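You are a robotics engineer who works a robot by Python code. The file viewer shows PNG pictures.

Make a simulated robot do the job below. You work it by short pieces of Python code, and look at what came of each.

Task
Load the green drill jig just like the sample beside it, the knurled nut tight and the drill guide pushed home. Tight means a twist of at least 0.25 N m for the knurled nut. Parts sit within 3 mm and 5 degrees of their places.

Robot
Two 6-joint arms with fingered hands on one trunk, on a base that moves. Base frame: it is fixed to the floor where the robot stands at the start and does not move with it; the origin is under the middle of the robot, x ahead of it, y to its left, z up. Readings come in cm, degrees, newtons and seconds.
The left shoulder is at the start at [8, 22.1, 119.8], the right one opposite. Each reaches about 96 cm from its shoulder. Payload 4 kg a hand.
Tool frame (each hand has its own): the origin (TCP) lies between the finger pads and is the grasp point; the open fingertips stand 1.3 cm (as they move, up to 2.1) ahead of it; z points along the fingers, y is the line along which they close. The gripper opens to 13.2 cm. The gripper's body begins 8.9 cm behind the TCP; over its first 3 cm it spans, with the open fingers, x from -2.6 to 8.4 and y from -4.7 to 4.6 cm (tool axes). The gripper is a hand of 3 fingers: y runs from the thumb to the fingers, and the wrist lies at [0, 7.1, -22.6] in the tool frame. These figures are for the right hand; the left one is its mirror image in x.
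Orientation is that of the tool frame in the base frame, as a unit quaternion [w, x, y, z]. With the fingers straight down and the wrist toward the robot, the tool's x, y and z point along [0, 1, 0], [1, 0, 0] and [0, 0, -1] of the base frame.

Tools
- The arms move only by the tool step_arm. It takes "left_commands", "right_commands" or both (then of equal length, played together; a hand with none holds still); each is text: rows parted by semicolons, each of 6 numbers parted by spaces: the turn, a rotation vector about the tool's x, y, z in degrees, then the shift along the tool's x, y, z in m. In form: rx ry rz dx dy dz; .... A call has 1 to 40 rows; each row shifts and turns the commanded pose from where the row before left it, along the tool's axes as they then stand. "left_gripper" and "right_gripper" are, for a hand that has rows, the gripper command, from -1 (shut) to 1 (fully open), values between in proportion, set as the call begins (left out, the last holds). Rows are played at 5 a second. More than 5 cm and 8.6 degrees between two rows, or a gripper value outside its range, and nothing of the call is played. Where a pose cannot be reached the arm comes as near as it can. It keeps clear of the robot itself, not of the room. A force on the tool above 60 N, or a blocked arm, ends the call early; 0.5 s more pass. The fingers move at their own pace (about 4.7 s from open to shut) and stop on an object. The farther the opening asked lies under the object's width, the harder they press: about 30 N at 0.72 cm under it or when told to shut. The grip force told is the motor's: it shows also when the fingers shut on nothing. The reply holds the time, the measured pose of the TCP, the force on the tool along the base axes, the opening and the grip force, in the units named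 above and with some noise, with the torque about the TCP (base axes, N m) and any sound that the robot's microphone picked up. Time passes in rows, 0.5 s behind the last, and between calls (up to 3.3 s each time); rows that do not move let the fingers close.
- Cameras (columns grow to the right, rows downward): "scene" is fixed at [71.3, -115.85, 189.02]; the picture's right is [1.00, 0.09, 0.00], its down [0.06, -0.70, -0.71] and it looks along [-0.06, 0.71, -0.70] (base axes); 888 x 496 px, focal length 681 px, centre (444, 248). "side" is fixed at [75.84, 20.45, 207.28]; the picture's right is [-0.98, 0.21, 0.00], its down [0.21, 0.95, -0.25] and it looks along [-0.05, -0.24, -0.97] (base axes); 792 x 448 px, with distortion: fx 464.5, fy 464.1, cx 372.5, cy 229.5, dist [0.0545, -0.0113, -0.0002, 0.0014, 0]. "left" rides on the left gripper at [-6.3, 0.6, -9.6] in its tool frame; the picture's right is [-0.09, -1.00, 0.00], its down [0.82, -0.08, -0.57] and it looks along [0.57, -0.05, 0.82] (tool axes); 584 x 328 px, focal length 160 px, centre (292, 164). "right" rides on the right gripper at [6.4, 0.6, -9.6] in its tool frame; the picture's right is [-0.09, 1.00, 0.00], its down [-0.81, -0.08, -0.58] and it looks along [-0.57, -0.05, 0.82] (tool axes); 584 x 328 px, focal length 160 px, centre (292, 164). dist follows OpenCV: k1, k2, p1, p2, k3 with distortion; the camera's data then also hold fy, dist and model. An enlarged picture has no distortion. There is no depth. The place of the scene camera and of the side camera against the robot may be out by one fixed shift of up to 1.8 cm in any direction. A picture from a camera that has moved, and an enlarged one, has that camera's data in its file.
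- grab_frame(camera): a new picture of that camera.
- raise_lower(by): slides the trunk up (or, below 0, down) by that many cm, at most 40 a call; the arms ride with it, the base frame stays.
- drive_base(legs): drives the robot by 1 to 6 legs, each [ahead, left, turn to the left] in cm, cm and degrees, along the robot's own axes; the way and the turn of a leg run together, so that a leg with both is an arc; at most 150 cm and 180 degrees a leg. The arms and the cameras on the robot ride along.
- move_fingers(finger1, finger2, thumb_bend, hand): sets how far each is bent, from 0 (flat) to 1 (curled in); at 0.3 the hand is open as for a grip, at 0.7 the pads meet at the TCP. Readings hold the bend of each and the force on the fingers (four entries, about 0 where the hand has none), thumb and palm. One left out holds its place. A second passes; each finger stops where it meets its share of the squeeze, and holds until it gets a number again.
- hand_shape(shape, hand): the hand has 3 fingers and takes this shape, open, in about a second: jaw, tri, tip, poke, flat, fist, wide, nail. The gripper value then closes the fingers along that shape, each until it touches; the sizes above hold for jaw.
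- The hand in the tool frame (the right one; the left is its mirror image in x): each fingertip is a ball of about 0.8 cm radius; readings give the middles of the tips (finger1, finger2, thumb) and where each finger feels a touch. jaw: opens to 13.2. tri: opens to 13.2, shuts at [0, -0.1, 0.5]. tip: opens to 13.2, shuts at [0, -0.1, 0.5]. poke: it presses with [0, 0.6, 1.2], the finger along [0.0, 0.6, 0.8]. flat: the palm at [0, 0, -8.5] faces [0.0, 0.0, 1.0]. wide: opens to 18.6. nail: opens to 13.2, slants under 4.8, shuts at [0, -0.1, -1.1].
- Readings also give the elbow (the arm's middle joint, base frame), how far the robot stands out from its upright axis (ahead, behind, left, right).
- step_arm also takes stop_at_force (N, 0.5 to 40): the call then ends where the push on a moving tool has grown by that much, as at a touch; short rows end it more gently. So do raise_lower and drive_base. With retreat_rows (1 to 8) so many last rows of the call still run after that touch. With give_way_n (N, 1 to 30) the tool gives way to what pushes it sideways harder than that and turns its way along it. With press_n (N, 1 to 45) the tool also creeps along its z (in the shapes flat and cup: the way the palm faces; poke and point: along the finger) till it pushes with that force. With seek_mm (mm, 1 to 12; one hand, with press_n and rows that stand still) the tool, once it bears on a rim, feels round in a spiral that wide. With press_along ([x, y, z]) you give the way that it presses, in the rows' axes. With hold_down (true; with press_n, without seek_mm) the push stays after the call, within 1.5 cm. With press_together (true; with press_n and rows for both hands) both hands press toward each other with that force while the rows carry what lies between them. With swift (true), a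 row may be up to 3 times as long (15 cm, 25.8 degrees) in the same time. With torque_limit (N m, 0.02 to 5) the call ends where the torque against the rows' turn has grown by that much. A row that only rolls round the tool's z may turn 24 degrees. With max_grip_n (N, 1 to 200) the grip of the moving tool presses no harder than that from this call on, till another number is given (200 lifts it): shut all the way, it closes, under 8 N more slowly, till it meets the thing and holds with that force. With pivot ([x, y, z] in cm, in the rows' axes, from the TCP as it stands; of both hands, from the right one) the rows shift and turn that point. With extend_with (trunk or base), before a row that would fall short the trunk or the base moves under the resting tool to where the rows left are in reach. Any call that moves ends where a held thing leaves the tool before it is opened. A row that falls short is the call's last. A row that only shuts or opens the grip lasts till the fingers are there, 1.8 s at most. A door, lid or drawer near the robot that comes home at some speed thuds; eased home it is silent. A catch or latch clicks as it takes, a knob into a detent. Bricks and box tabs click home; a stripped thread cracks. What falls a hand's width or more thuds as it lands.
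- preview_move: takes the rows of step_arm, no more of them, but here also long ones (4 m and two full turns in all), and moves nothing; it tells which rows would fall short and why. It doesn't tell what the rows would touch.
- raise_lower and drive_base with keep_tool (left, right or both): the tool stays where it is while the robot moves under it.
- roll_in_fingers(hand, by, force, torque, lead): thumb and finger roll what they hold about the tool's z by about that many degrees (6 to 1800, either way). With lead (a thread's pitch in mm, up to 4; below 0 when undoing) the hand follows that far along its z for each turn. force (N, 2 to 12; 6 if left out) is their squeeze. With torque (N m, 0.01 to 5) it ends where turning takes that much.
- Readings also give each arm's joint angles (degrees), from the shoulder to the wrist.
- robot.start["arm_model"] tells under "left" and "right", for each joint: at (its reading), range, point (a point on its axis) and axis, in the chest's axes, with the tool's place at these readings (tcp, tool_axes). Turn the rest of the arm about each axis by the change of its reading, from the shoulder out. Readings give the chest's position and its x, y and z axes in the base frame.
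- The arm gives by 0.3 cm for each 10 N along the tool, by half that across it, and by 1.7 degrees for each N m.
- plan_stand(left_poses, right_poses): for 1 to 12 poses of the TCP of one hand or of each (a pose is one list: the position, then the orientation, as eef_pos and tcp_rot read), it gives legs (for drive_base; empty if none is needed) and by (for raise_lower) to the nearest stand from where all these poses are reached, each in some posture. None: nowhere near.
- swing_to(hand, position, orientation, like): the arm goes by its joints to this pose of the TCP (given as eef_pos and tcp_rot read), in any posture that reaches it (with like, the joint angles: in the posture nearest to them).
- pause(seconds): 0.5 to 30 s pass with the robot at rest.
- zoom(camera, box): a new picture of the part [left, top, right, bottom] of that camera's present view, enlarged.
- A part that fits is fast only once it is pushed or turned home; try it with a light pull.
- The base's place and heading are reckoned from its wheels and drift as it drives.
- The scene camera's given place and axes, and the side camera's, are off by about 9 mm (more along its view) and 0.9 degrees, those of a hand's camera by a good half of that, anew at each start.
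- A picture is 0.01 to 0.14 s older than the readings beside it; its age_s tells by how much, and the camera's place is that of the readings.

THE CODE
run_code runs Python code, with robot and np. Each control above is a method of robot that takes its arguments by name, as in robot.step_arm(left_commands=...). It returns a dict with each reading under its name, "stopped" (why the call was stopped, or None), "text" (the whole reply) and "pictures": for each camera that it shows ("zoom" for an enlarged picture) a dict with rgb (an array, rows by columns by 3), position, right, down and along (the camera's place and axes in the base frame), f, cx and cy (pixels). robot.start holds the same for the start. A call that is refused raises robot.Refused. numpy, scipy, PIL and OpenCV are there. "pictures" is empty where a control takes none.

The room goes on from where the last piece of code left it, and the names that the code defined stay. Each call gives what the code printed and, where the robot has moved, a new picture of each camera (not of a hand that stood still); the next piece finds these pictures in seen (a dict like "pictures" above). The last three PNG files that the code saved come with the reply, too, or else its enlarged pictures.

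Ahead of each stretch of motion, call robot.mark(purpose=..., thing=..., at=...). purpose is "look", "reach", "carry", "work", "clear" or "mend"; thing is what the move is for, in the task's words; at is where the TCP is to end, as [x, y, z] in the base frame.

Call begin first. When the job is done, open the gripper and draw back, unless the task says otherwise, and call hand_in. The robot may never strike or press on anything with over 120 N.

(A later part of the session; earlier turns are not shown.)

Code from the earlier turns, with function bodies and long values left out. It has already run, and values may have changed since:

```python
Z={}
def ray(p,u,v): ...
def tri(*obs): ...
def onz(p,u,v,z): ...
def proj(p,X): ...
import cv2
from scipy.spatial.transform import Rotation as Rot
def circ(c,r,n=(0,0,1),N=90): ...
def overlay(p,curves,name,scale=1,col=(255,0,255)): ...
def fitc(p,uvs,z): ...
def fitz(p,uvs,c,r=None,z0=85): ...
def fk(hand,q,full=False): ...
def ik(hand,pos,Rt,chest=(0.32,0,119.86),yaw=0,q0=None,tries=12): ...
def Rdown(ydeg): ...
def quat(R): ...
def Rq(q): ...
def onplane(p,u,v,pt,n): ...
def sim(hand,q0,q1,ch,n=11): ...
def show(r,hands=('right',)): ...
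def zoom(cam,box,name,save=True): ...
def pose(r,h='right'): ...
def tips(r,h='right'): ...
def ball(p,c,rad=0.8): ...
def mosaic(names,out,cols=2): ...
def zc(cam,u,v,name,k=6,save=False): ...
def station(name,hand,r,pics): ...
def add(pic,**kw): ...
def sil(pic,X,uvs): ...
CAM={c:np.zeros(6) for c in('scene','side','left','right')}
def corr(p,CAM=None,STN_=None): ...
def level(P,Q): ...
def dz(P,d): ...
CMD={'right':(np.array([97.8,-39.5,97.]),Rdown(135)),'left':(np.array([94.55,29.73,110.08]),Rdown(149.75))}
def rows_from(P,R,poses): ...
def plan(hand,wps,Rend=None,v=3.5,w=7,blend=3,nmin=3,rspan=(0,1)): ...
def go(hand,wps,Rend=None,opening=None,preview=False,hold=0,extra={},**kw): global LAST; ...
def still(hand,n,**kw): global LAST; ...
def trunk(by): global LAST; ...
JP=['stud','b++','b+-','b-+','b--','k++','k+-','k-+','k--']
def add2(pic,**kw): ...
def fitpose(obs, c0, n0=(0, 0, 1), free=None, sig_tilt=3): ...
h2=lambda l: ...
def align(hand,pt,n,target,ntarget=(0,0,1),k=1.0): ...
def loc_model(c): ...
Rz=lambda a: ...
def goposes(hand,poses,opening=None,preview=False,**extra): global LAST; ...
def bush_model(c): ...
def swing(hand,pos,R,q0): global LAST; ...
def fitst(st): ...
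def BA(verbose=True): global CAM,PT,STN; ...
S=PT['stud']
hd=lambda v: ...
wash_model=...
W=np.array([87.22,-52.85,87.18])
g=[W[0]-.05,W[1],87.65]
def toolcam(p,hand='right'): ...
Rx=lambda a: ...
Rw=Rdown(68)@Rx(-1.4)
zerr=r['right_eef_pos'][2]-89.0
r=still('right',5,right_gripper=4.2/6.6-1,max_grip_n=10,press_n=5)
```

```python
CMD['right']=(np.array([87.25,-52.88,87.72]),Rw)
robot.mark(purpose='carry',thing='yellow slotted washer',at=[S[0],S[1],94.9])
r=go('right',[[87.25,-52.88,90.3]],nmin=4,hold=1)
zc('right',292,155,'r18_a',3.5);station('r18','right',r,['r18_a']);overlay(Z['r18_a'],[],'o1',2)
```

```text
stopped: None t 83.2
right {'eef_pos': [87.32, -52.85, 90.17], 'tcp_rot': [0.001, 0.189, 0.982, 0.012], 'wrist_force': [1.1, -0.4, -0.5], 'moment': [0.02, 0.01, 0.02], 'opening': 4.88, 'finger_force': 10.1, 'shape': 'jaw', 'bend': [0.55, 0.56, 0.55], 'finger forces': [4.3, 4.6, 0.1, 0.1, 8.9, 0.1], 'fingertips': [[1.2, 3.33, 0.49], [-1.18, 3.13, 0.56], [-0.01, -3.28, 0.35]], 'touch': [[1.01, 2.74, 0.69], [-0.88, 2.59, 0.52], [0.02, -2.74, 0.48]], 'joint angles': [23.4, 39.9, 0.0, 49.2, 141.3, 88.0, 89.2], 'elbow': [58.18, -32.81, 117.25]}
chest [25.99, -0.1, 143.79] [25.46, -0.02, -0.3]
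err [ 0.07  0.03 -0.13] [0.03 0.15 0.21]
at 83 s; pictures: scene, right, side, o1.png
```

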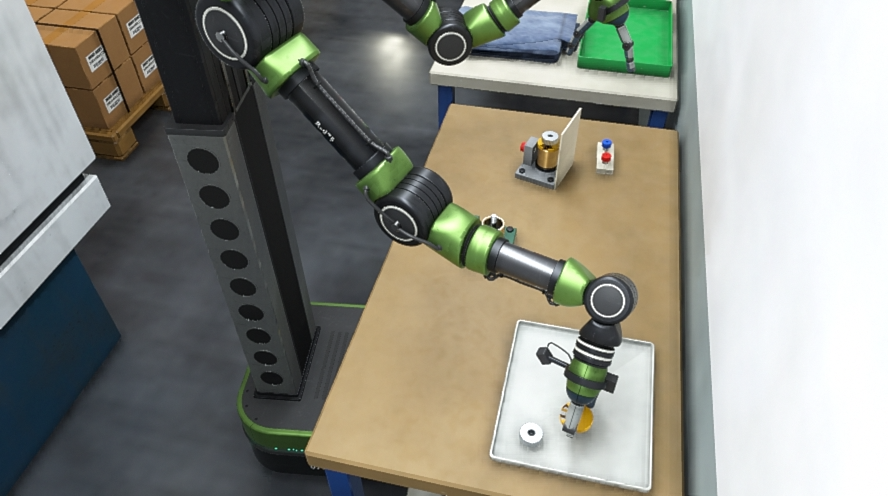

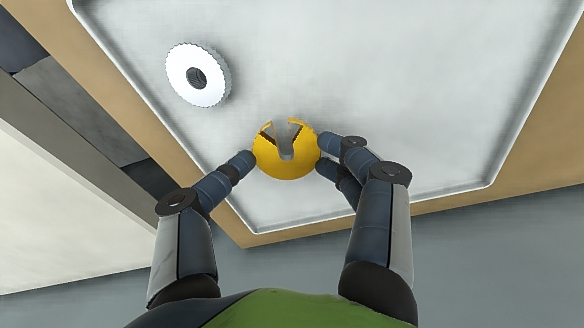

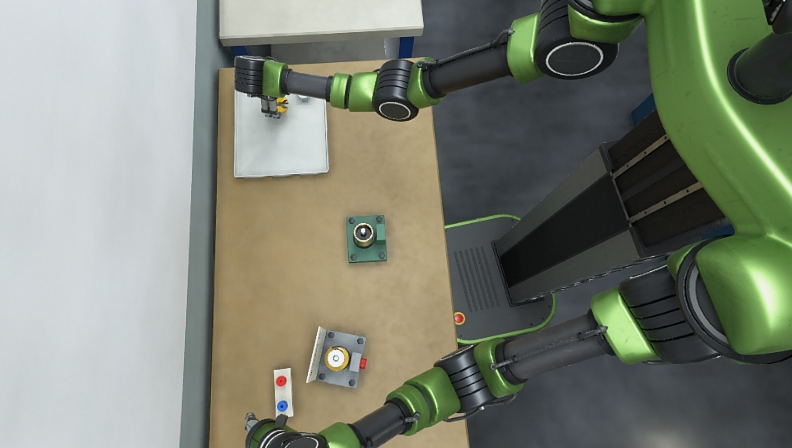

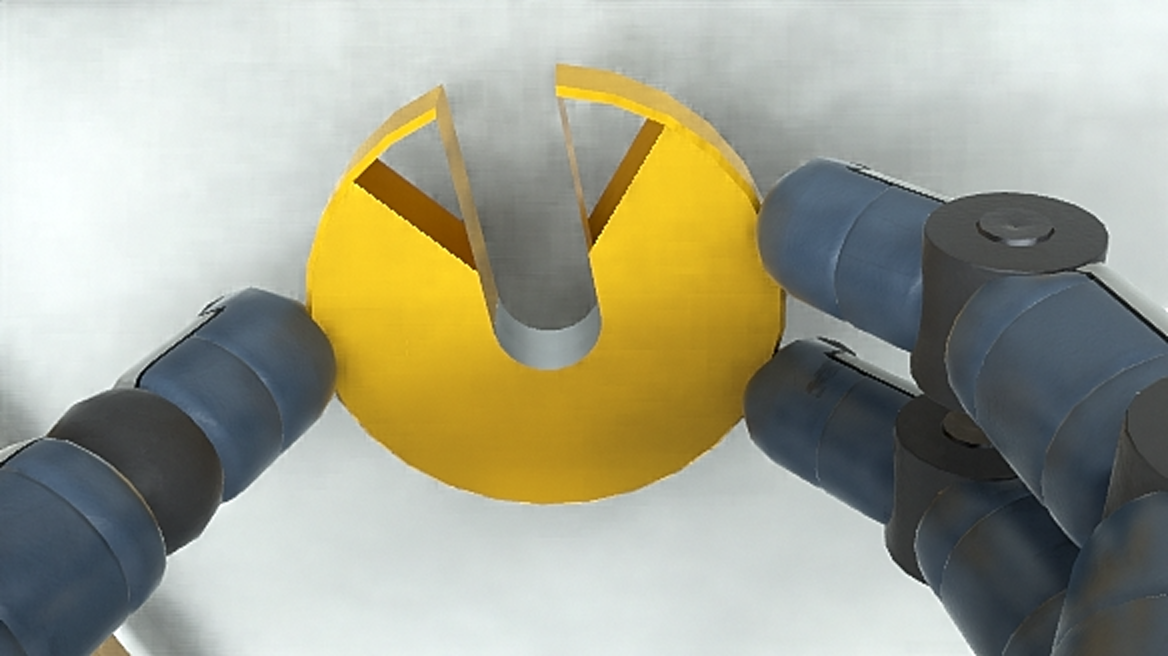

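```python
S=PT['stud'];off=Rz(98.4)@(CMD['right'][0]-W)*[1,1,0];A=np.array([S[0],S[1],0])+off;print(A)
ps_=plan('right',[dz(CMD['right'][0],3),dz(A,99.3),dz(A,97.8)],Rz(98.4)@Rw,blend=2.5,v=3,w=6,rspan=(.02,.95))
t=goposes('right',ps_+[(dz(A,94.6),ps_[-1][1])],preview=True)
if 'every row' in t:
    r=goposes('right',ps_)
    zc('right',300,135,'r19_a',2.2);zc('right',292,155,'r19_b',3.5);zc('scene',495,222,'sc_h16',6);station('r19','right',r,['r19_a','r19_b'])
    for n_,s in(('r19_a',2),('r19_b',2),('sc_h16',1)):
        p=corr(Z[n_]);overlay(p,[PT[k] for k in JP]+wash_model([S[0],S[1],97.05]),'o_'+n_,s)
```

```text
[71.72 -9.98  0.  ]
25 rows: every row is in reach
stopped: None t 89.1
right {'eef_pos': [71.83, -9.87, 97.63], 'tcp_rot': [-0.008, -0.618, 0.786, 0.008], 'wrist_force': [-0.1, 0.3, -1.7], 'moment': [-0.01, 0.0, 0.0], 'opening': 4.93, 'finger_force': 10.0, 'shape': 'jaw', 'bend': [0.55, 0.56, 0.55], 'finger forces': [5.1, 4.3, 0.0, 0.0, 9.3, 0.0], 'fingertips': [[1.2, 3.33, 0.49], [-1.18, 3.13, 0.56], [-0.01, -3.28, 0.35]], 'touch': [[1.01, 2.73, 0.61], [-0.92, 2.57, 0.61], [0.07, -2.72, 0.64]], 'joint angles': [-23.8, -0.8, 0.0, 121.5, 157.6, 88.2, 31.4], 'elbow': [36.45, -20.64, 106.41]}
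chest [26.04, 0.12, 143.68] [25.46, -0.02, -0.3]
err [ 0.11  0.11 -0.17] [-0.18 -0.07 -0.05]
at 89 s; pictures: scene, right, side, o_r19_a.png, o_r19_b.png, o_sc_h16.png
```

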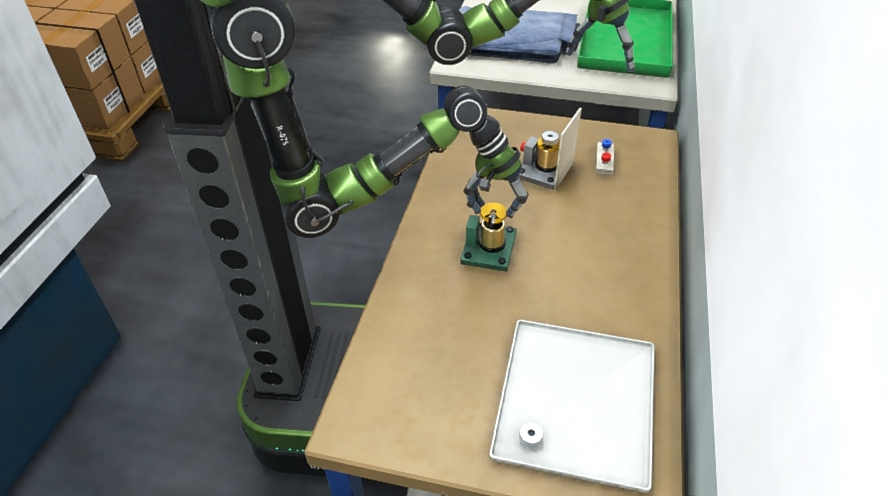

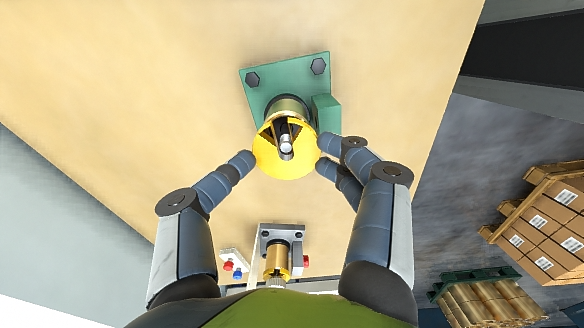

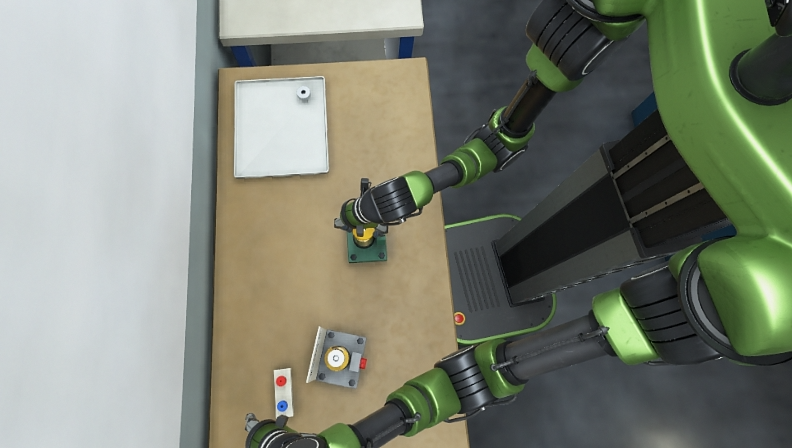

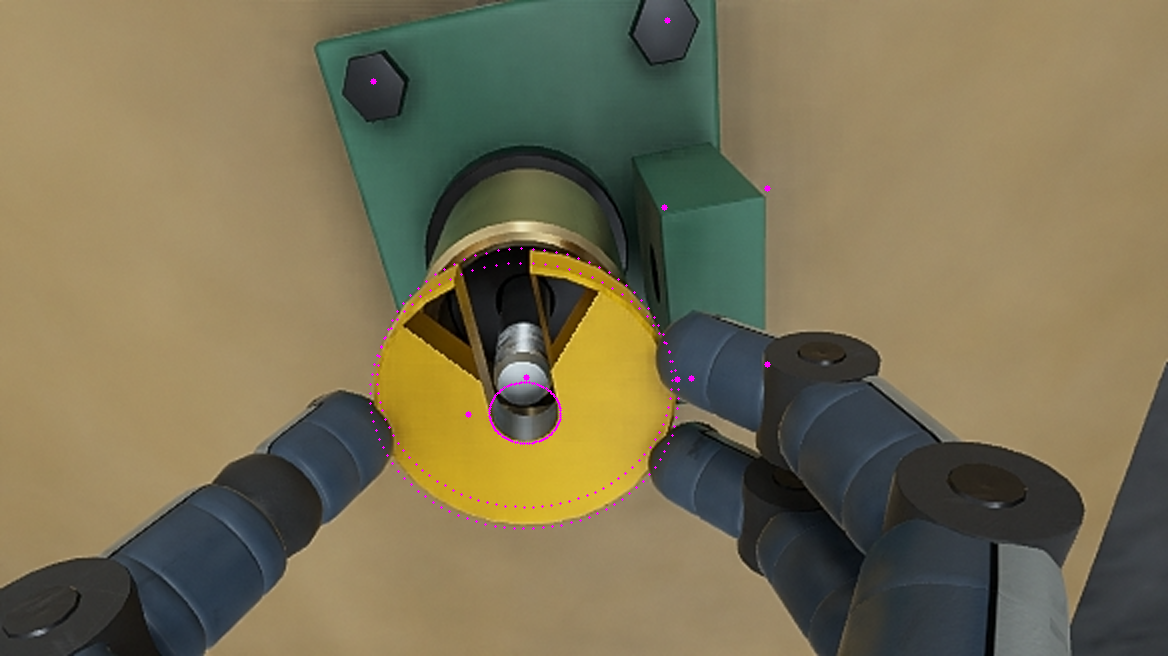

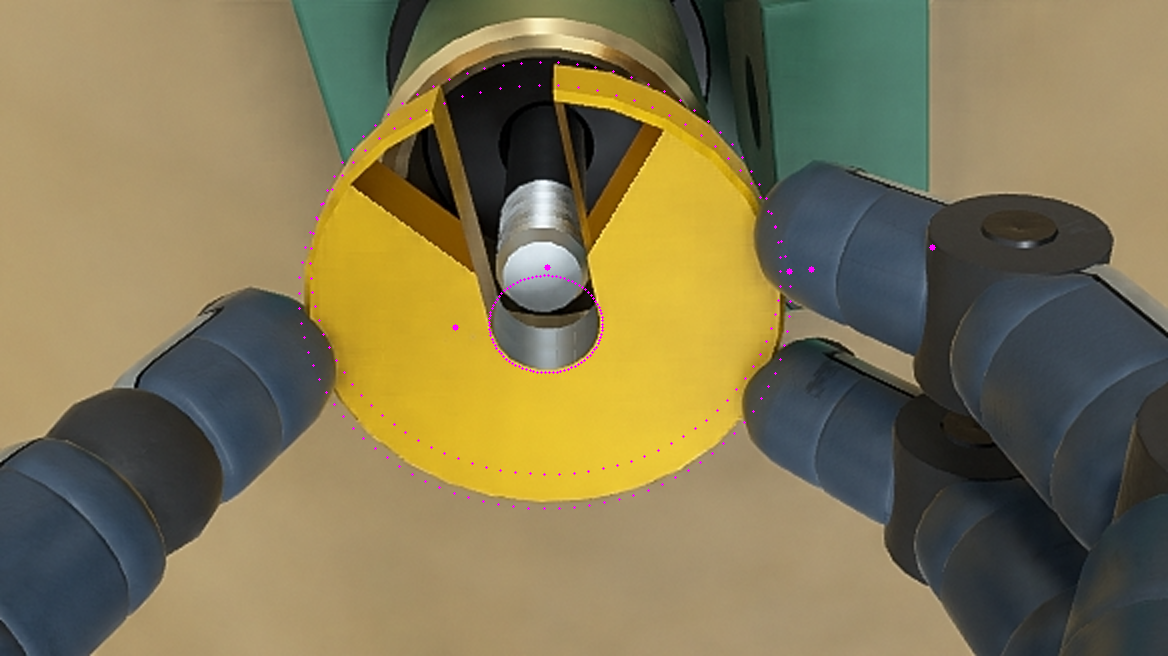

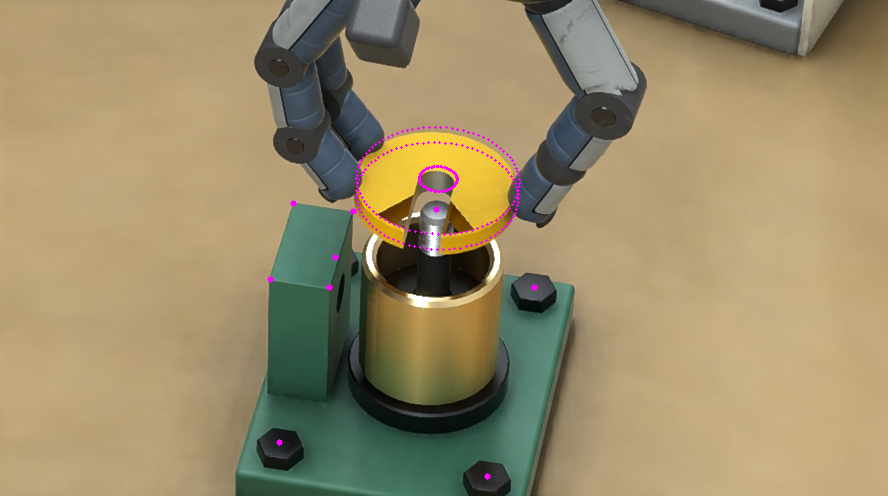

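```python
add2('r19_a',bPM=(373,87),kMM=(765,196),kPM=(663,213));add2('r19_b',stud=(543,276));fitst('r19')
zc('side',364,234,'sd_h16',10);p=corr(Z['sd_h16']);overlay(p,[PT[k] for k in JP]+wash_model([S[0],S[1],96.9]),'o1',1)
ob=[('r19_b',-.05,2.79,h2([(550,502),(400,461),(680,471),(307,300),(783,310),(570,89),(400,125)])),('r19_b',-.75,2.79,h2([(570,66),(420,96),(660,93)])),
('sc_h16',-.05,2.79,[(438,131),(490,147),(390,141)]),('sc_h16',-.75,2.79,[(450,253),(490,240),(380,236)])]
c,n=fitpose(ob,[S[0],S[1],96.9],sig_tilt=1);print(c-S,c,n*100)
q=corr(Z['r19_b']);print('slot',hd(onplane(q,664/2,127/2,c,n)-onplane(q,352/2,184/2,c,n))+90)
```

```text
r19 [-0.07 -0.01  0.04 -0.07 -0.08 -0.01] [-0.3 -0.3 -0.2 -0.6 -0.4  0.3  0.6  0.2 -0.4 -0.   0.3 -0.6 -0.6 -0.1]
res [ 0.9 -0.  -0.6  2.   1.5 -0.1 -1.  -0.1  0.1  0.2 -1.   0.2  0.7  0.1  1.2  0.8 -0.3 -0.2]
[-0.05 -0.03  1.21] [ 71.65 -10.04  96.88] [  0.5    0.36 100.  ]
slot 262.14046602869894
at 89 s; pictures: o1.png
```

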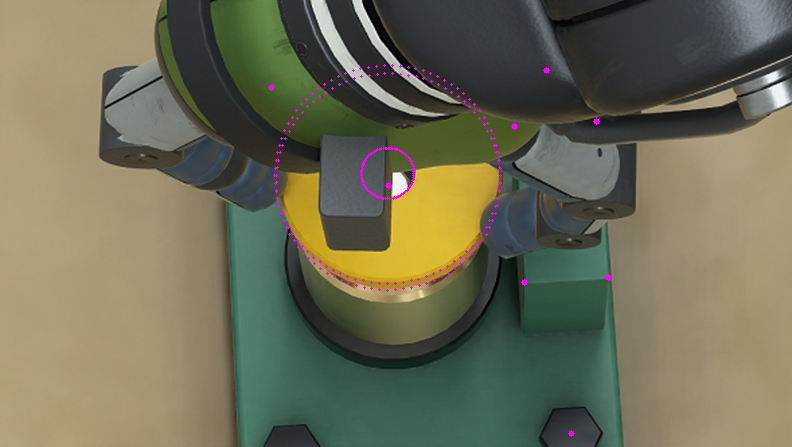

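```python
P,R=CMD['right'];Pn=P+[.05,.05,-.25];Rn=Rz(-.3)@R
robot.mark(purpose='carry',thing='yellow slotted washer',at=[Pn[0],Pn[1],94.95])
ps_=plan('right',[Pn],Rn,nmin=2);sv=CMD['right'];CMD['right']=ps_[-1];ps_+=plan('right',[dz(Pn,-2.6)],Rn,nmin=11);CMD['right']=sv
r=goposes('right',ps_+[ps_[-1]]*2,stop_at_force=4)
zc('right',292,155,'r20_b',3);zc('scene',495,222,'sc_h17',6);station('r20','right',r,['r20_b'])
for n_,s in(('r20_b',2),('sc_h17',1)):
    p=corr(Z[n_]);overlay(p,[PT[k] for k in JP]+wash_model([S[0],S[1],94.15]),'o_'+n_,s)
```

```text
stopped: stopped in row 14 (right hand): the force on the tool changed by as much as was asked; the commanded pose now lies on the row's line, as far along as the tool got t 92.4
right {'eef_pos': [71.86, -9.81, 95.05], 'tcp_rot': [-0.008, -0.618, 0.786, 0.008], 'wrist_force': [0.5, 0.0, 0.9], 'moment': [-0.03, -0.07, 0.03], 'opening': 4.9, 'finger_force': 10.0, 'shape': 'jaw', 'bend': [0.55, 0.56, 0.55], 'finger forces': [4.4, 4.5, 0.1, 0.0, 9.8, 0.0], 'fingertips': [[1.2, 3.33, 0.49], [-1.18, 3.13, 0.56], [-0.01, -3.28, 0.35]], 'touch': [[1.0, 2.69, 0.63], [-0.94, 2.58, 0.66], [0.09, -2.63, 0.48]], 'joint angles': [-23.8, -2.4, 0.0, 118.6, 157.5, 84.1, 33.0], 'elbow': [35.36, -21.26, 106.2]}
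chest [26.04, 0.15, 143.68] [25.46, -0.02, -0.3]
err [0.09 0.12 0.1 ] [-0.18 -0.07  0.25]
at 92 s; pictures: scene, right, side, o_r20_b.png, o_sc_h17.png
```

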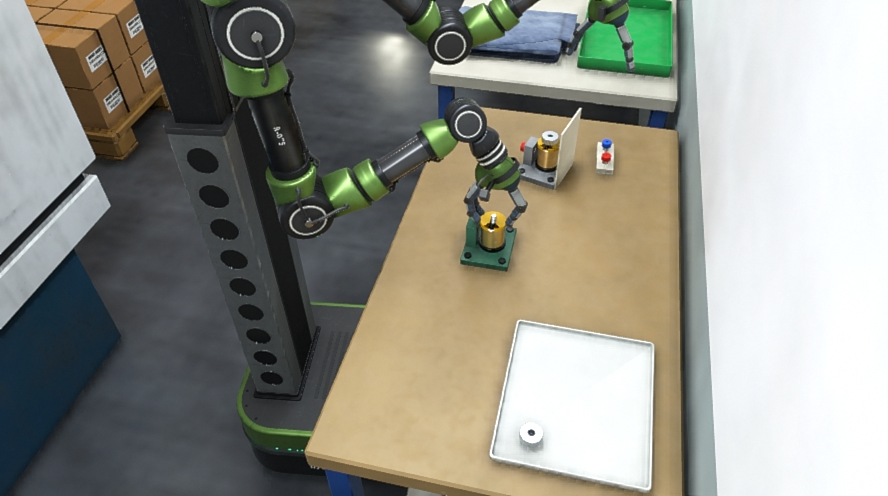

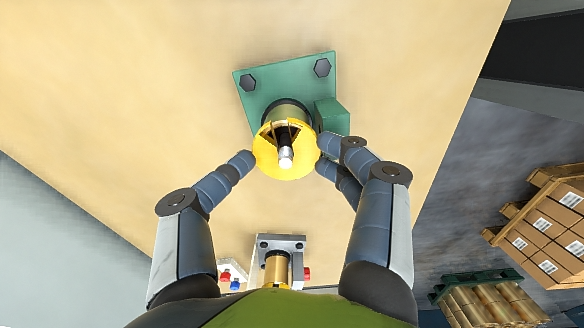

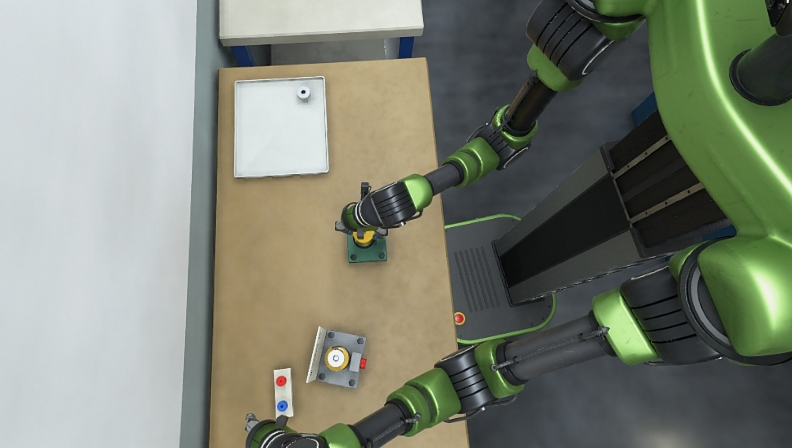

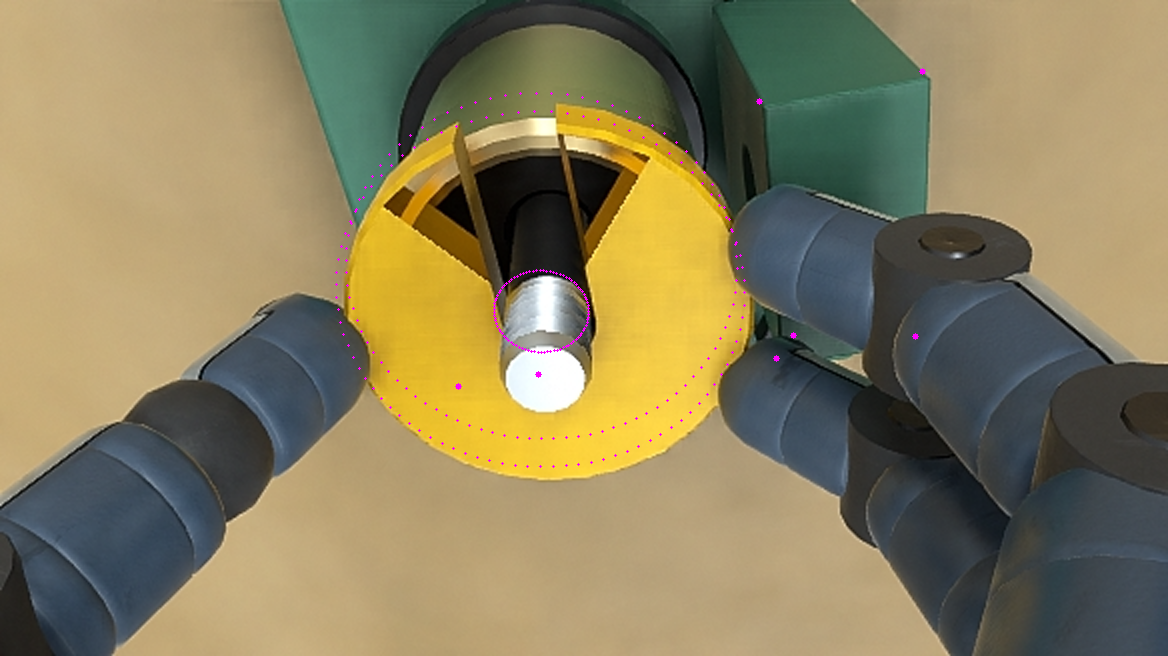

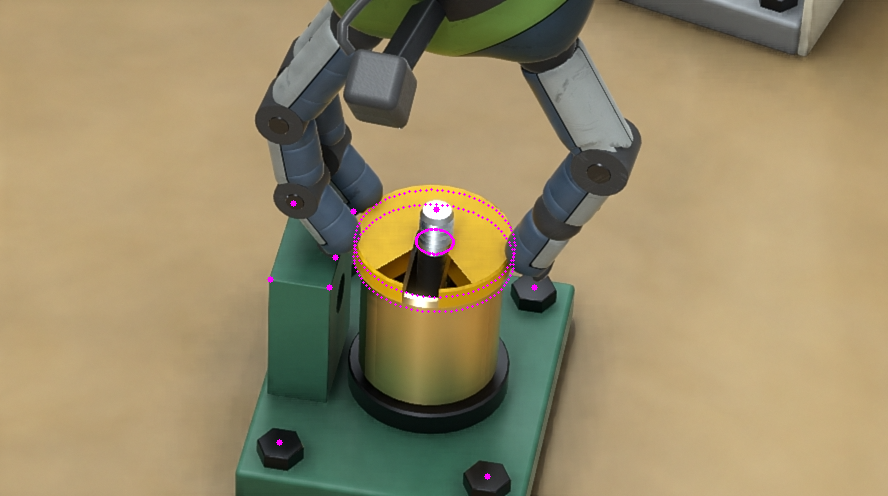

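```python
CMD['right']=(np.array([71.8,-9.9,95.0]),Rn);P=CMD['right'][0];N=PT['nut']
robot.mark(purpose='clear',thing='yellow slotted washer',at=[P[0],P[1],99])
r=goposes('right',[CMD['right']]*3+plan('right',[[P[0],P[1],99]],nmin=4),opening=13.2)
robot.mark(purpose='reach',thing='knurled nut',at=[N[0],N[1],88.05])
r=robot.hand_shape(shape='tip',hand='right');LAST=r;show(r)
ps_=plan('right',[[N[0],N[1],96],[N[0],N[1],90.3]],Rdown(110),blend=4,rspan=(0,.85))
t=goposes('right',ps_,preview=True)
if 'every row' in t:
    r=goposes('right',ps_,opening=5.5)
    zc('right',292,135,'r21_a',3);zc('scene',535,425,'sc_h18',6);station('r21','right',r,['r21_a']);zc('side',364,236,'sd_h18',10)
    def nut_model(c): return [circ(dz(c,-.07),1.98),circ(dz(c,-1.35),1.98),circ(c,.7)]
    for n_,s in(('r21_a',2),('sc_h18',1)):
        p=corr(Z[n_]);overlay(p,nut_model(N)+[ball(p,t,.75) for t in tips(r)],'o_'+n_,s)
    overlay(corr(Z['sd_h18']),[PT[k] for k in JP]+wash_model([S[0],S[1],94.22]),'o3',1)
```

```text
stopped: None t 95.5
right {'eef_pos': [71.87, -9.86, 99.13], 'tcp_rot': [-0.008, -0.618, 0.786, 0.008], 'wrist_force': [-0.6, 0.5, -0.8], 'moment': [-0.05, -0.03, -0.01], 'opening': 13.19, 'finger_force': 0.0, 'shape': 'jaw', 'bend': [0.3, 0.3, 0.3], 'finger forces': [0.1, 0.1, 0.1, 0.1, 0.1, 0.0], 'fingertips': [[1.14, 7.37, 0.63], [-1.17, 7.37, 0.38], [-0.04, -7.47, 0.41]], 'joint angles': [-23.9, 0.2, 0.0, 123.1, 157.6, 90.7, 30.4], 'elbow': [37.07, -20.41, 106.26]}
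chest [26.03, 0.13, 143.69] [25.46, -0.02, -0.3]
err [0.07 0.04 0.13] [-0.18 -0.07  0.25]
stopped: None t 96.4
right {'eef_pos': [71.89, -9.91, 99.08], 'tcp_rot': [-0.008, -0.618, 0.786, 0.008], 'wrist_force': [0.2, 0.0, 0.4], 'moment': [-0.03, 0.01, 0.0], 'opening': 13.19, 'finger_force': 0.0, 'shape': 'tip', 'bend': [0.3, 0.3, 0.3], 'finger forces': [0.0, 0.0, 0.1, 0.0, 0.0, 0.0], 'fingertips': [[1.14, 7.37, 0.63], [-1.17, 7.37, 0.38], [-0.04, -7.47, 0.41]], 'joint angles': [-23.8, 0.2, 0.0, 123.0, 157.6, 90.6, 30.4], 'elbow': [37.12, -20.69, 106.21]}
chest [26.03, 0.13, 143.69] [25.46, -0.02, -0.3]
20 rows: every row is in reach
stopped: None t 101.4
right {'eef_pos': [79.89, -55.58, 90.51], 'tcp_rot': [0.001, -0.177, 0.984, -0.004], 'wrist_force': [1.0, -0.5, 0.6], 'moment': [-0.02, -0.02, 0.01], 'opening': 5.47, 'finger_force': 0.1, 'shape': 'tip', 'bend': [0.54, 0.53, 0.53], 'finger forces': [0.0, 0.0, 0.0, 0.1, 0.0, 0.1], 'fingertips': [[1.2, 3.49, 0.47], [-1.29, 3.49, 0.46], [0.04, -3.6, 0.41]], 'joint angles': [31.2, 20.7, 0.0, 80.9, 154.8, 69.7, 40.3], 'elbow': [47.72, -30.99, 110.24]}
chest [26.1, -0.05, 143.78] [25.46, -0.02, -0.3]
err [0.11 0.15 0.21] [-0.43 -0.19  0.39]
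at 101 s; pictures: scene, right, side, o_r21_a.png, o_sc_h18.png, o3.png
```

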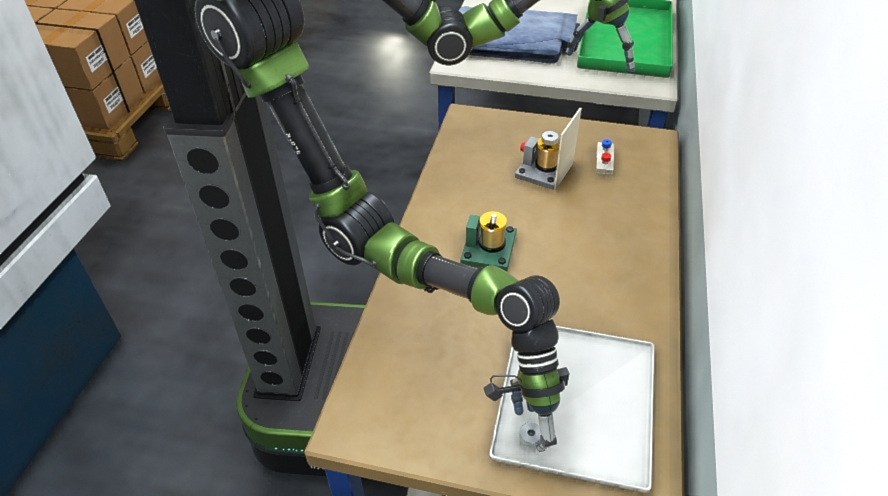

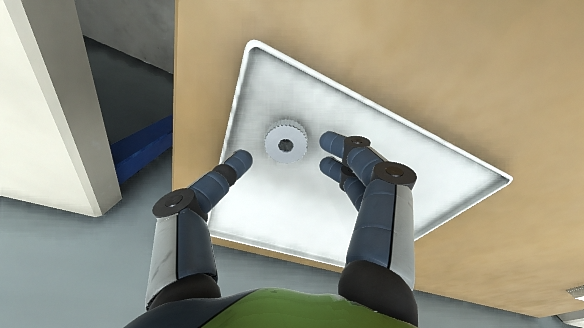

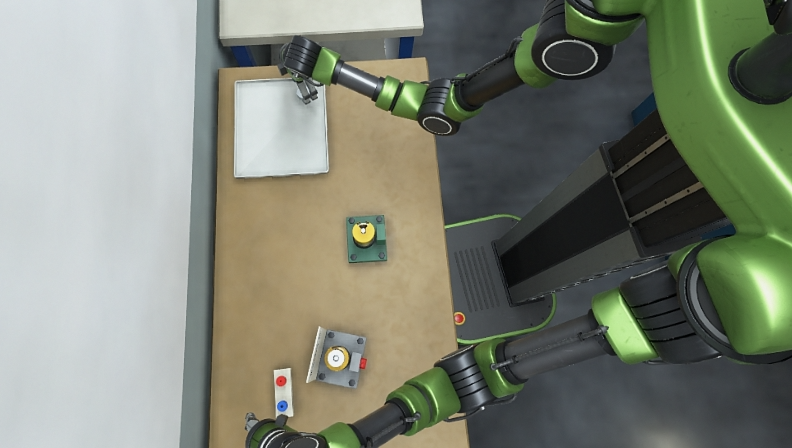

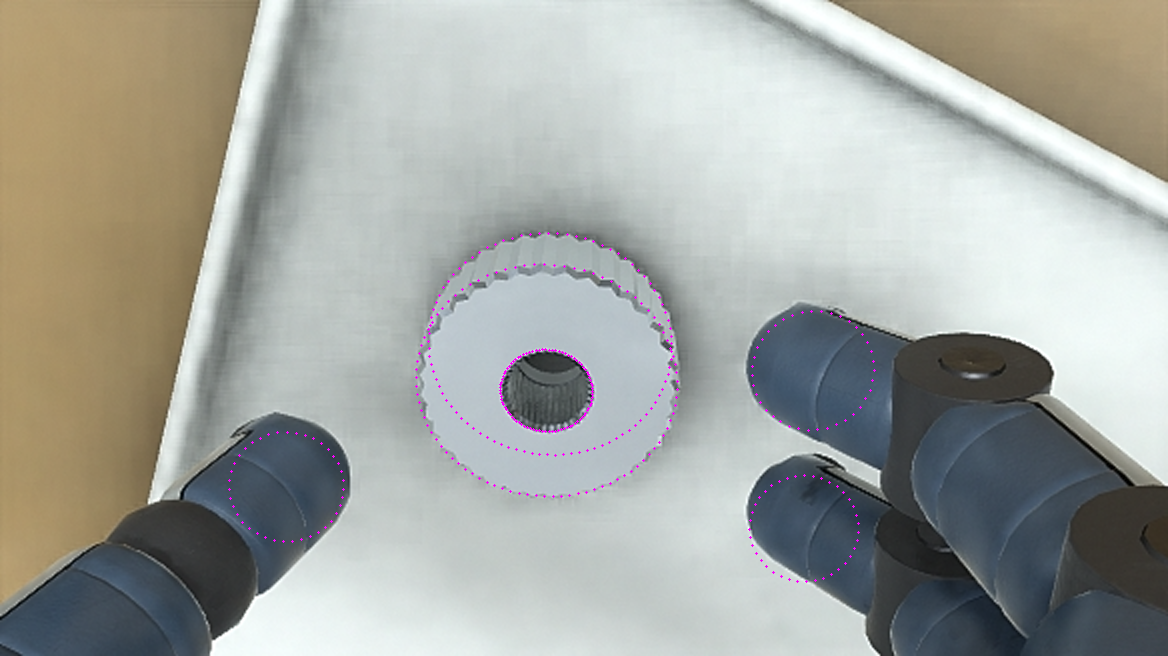

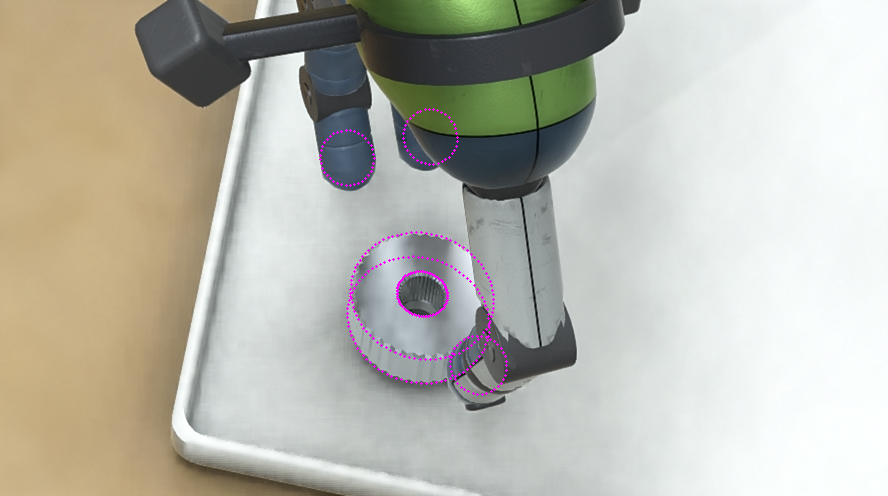

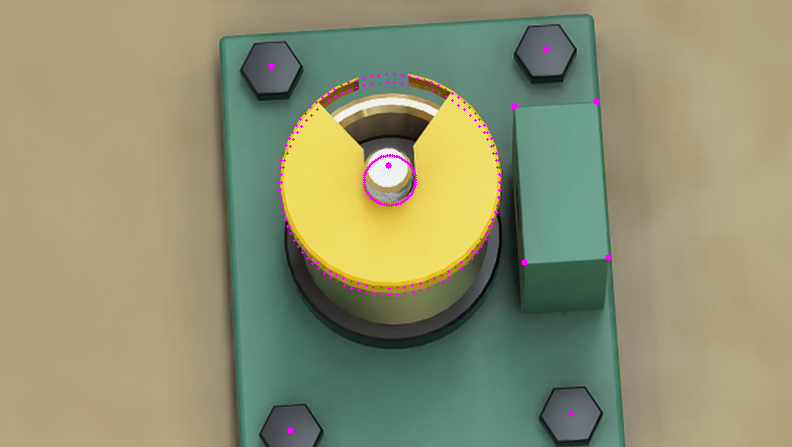

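```python
CMD['right']=(CMD['right'][0]+[.09,.1,.16],Rot.from_rotvec([-.25,-.12,.3],degrees=True).as_matrix()@CMD['right'][1])
g=[N[0]+.02,N[1]-.05,88.03]
robot.mark(purpose='reach',thing='knurled nut',at=g)
r=go('right',[g],Rdown(110),nmin=4)
r=still('right',6,right_gripper=-1,max_grip_n=12)
zc('right',292,155,'r22_a',3.5);zc('scene',535,425,'sc_h19',6);station('r22','right',r,['r22_a'])
for n_,s in(('r22_a',2),('sc_h19',1)):
    p=corr(Z[n_]);overlay(p,nut_model(N),'o_'+n_,s)
```

```text
stopped: None t 102.8
right {'eef_pos': [80.05, -55.83, 88.2], 'tcp_rot': [0.0, -0.171, 0.985, 0.003], 'wrist_force': [-0.7, 0.2, -0.5], 'moment': [-0.01, -0.05, 0.0], 'opening': 5.47, 'finger_force': 0.1, 'shape': 'tip', 'bend': [0.54, 0.53, 0.53], 'finger forces': [0.1, 0.0, 0.1, 0.0, 0.0, 0.1], 'fingertips': [[1.2, 3.49, 0.47], [-1.29, 3.49, 0.46], [0.04, -3.6, 0.41]], 'joint angles': [31.5, 21.2, 0.0, 76.2, 154.4, 66.4, 42.3], 'elbow': [48.08, -31.07, 110.18]}
chest [26.1, -0.05, 143.78] [25.46, -0.02, -0.3]
err [ 0.25 -0.05  0.17] [ 0.34  0.06 -0.3 ]
stopped: None t 105.4
right {'eef_pos': [80.06, -55.79, 88.18], 'tcp_rot': [0.0, -0.171, 0.985, 0.003], 'wrist_force': [-0.4, 0.4, 0.1], 'mean force': [0.11, -0.24, 0.03], 'moment': [-0.01, -0.01, 0.01], 'opening': 3.38, 'finger_force': 12.0, 'shape': 'tip', 'bend': [0.59, 0.6, 0.61], 'finger forces': [5.7, 5.4, 0.0, 0.0, 10.9, 0.0], 'fingertips': [[1.19, 2.56, 0.5], [-1.08, 2.41, 0.52], [-0.03, -2.27, 0.32]], 'touch': [[1.02, 2.01, 0.53], [-0.84, 1.92, 0.45], [0.14, -1.71, 0.39]], 'joint angles': [31.4, 21.1, 0.0, 76.3, 154.4, 66.5, 42.3], 'elbow': [48.08, -31.07, 110.18]}
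chest [26.12, -0.06, 143.77] [25.46, -0.02, -0.3]
at 105 s; pictures: scene, right, side, o_r22_a.png, o_sc_h19.png
```

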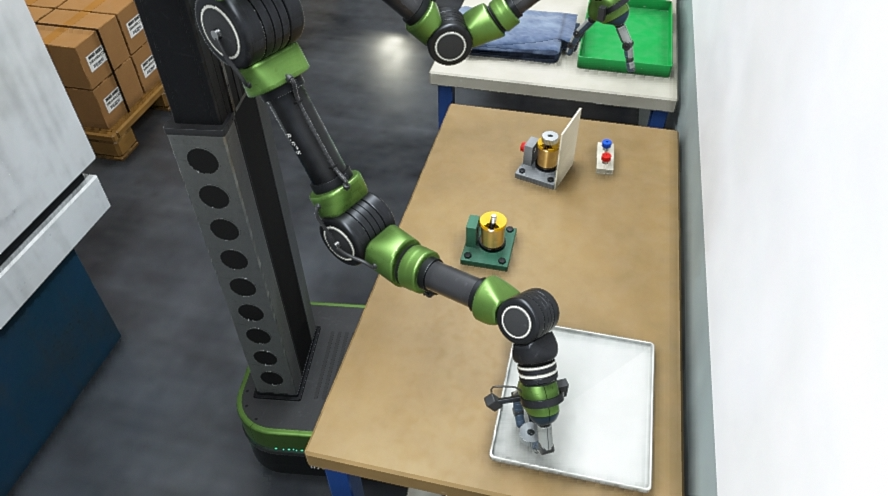

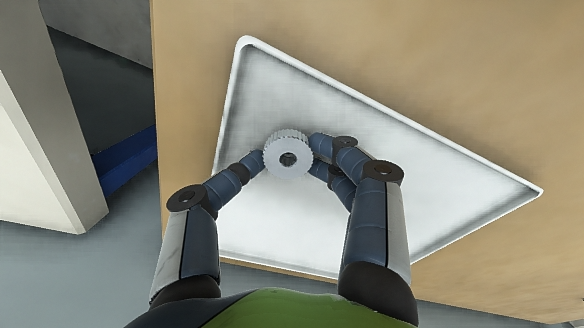

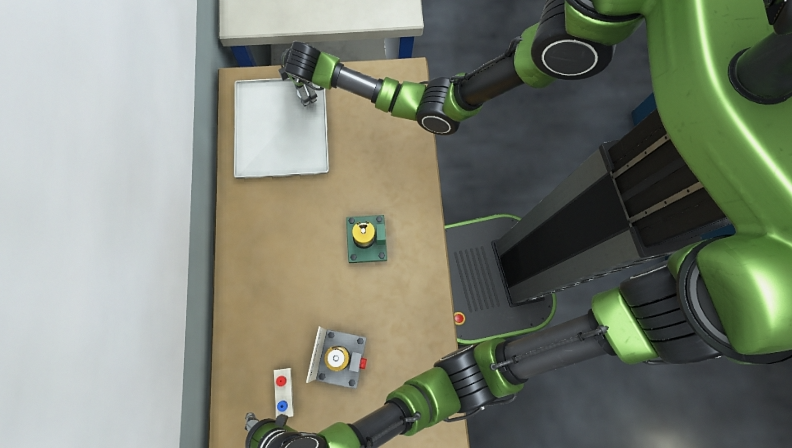

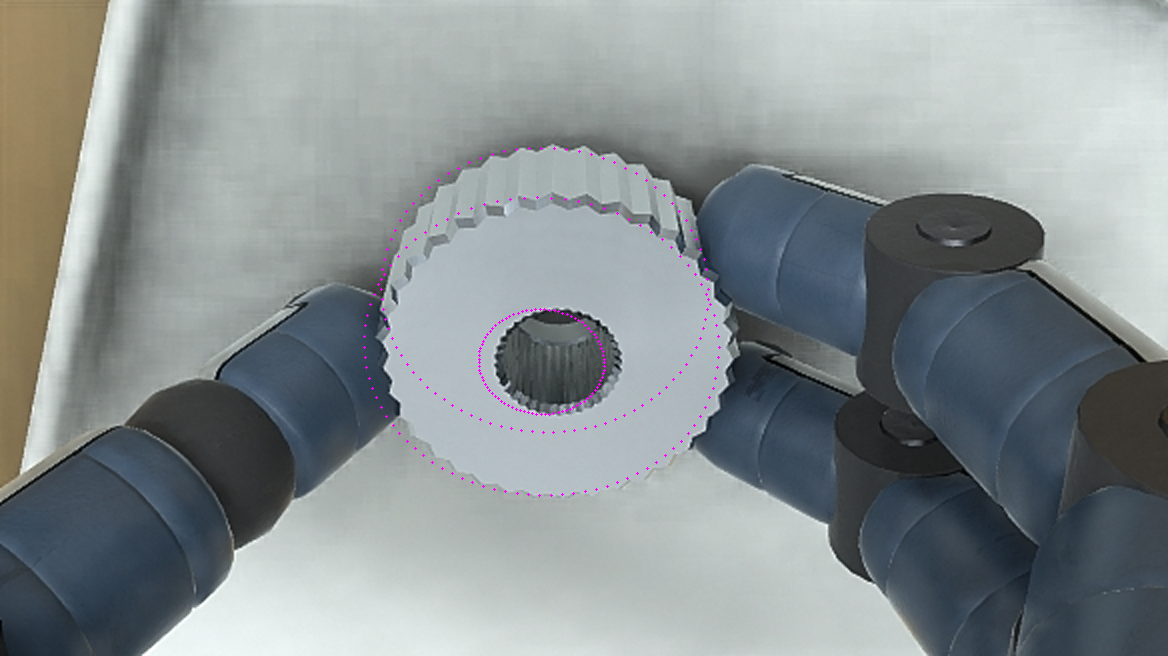

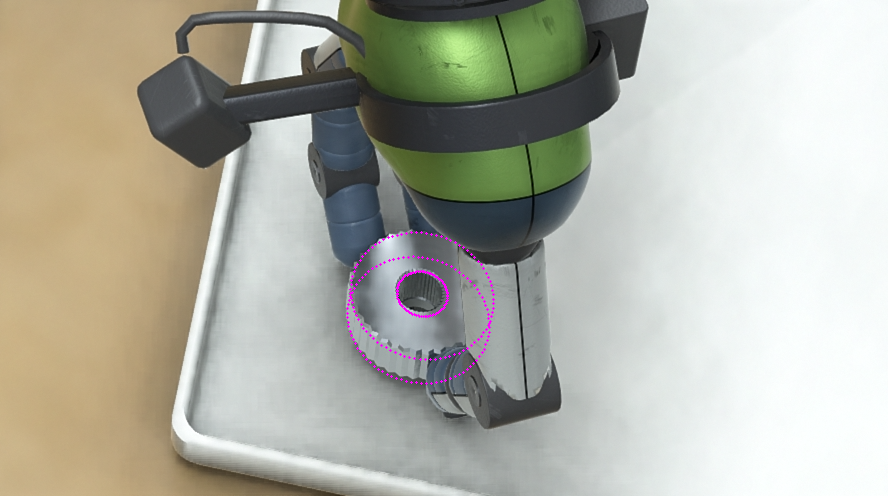

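```python
CMD['right']=(CMD['right'][0]+[.1,0,.1],Rot.from_rotvec([.15,0,-.15],degrees=True).as_matrix()@CMD['right'][1])
cn=onplane(toolcam(Z['r22_a']),558/2,362/2,[0,0,0.0],[0,0,1]);print(cn)
Rn=Rdown(168);A=np.array([S[0],S[1],0])-Rn@cn*[1,1,0];print(A)
robot.mark(purpose='carry',thing='knurled nut',at=[A[0],A[1],97.3])
ps_=plan('right',[dz(CMD['right'][0],5),dz(A,100),dz(A,98.3)],Rn,blend=2.5,v=3.5,rspan=(.05,.95))
t=goposes('right',ps_,preview=True)
if 'every row' in t:
    r=goposes('right',ps_)
    zc('right',300,130,'r23_a',2.2);zc('right',292,150,'r23_b',3.5);zc('scene',495,218,'sc_h20',8);zc('side',364,234,'sd_h20',10);station('r23','right',r,['r23_a','r23_b'])
    for n_,s in(('r23_a',2),('sc_h20',1),('sd_h20',1)):
        p=corr(Z[n_]);overlay(p,[PT[k] for k in JP]+nut_model([S[0],S[1],98.3]),'o_'+n_,s)
```

```text
[0.05 0.16 0.  ]
[ 71.86 -10.     0.  ]
21 rows: every row is in reach
stopped: None t 110.8
right {'eef_pos': [71.72, -9.92, 98.1], 'tcp_rot': [0.001, -0.629, 0.778, 0.0], 'wrist_force': [-0.2, -0.2, -1.3], 'moment': [-0.01, -0.01, -0.01], 'opening': 3.33, 'finger_force': 11.4, 'shape': 'tip', 'bend': [0.59, 0.6, 0.61], 'finger forces': [5.3, 5.2, 0.0, 0.0, 10.4, 0.1], 'fingertips': [[1.19, 2.56, 0.5], [-1.08, 2.41, 0.52], [0.04, -2.41, 0.37]], 'touch': [[1.01, 2.08, 0.5], [-0.9, 1.96, 0.48], [0.1, -1.7, 0.37]], 'joint angles': [-24.0, -1.7, 0.0, 122.9, 157.9, 86.9, 30.0], 'elbow': [35.8, -21.26, 105.94]}
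chest [25.86, 0.19, 143.87] [25.46, -0.02, -0.3]
err [-0.14  0.08 -0.2 ] [ 0.07 -0.09 -0.09]
at 111 s; pictures: scene, right, side, o_r23_a.png, o_sc_h20.png, o_sd_h20.png
```

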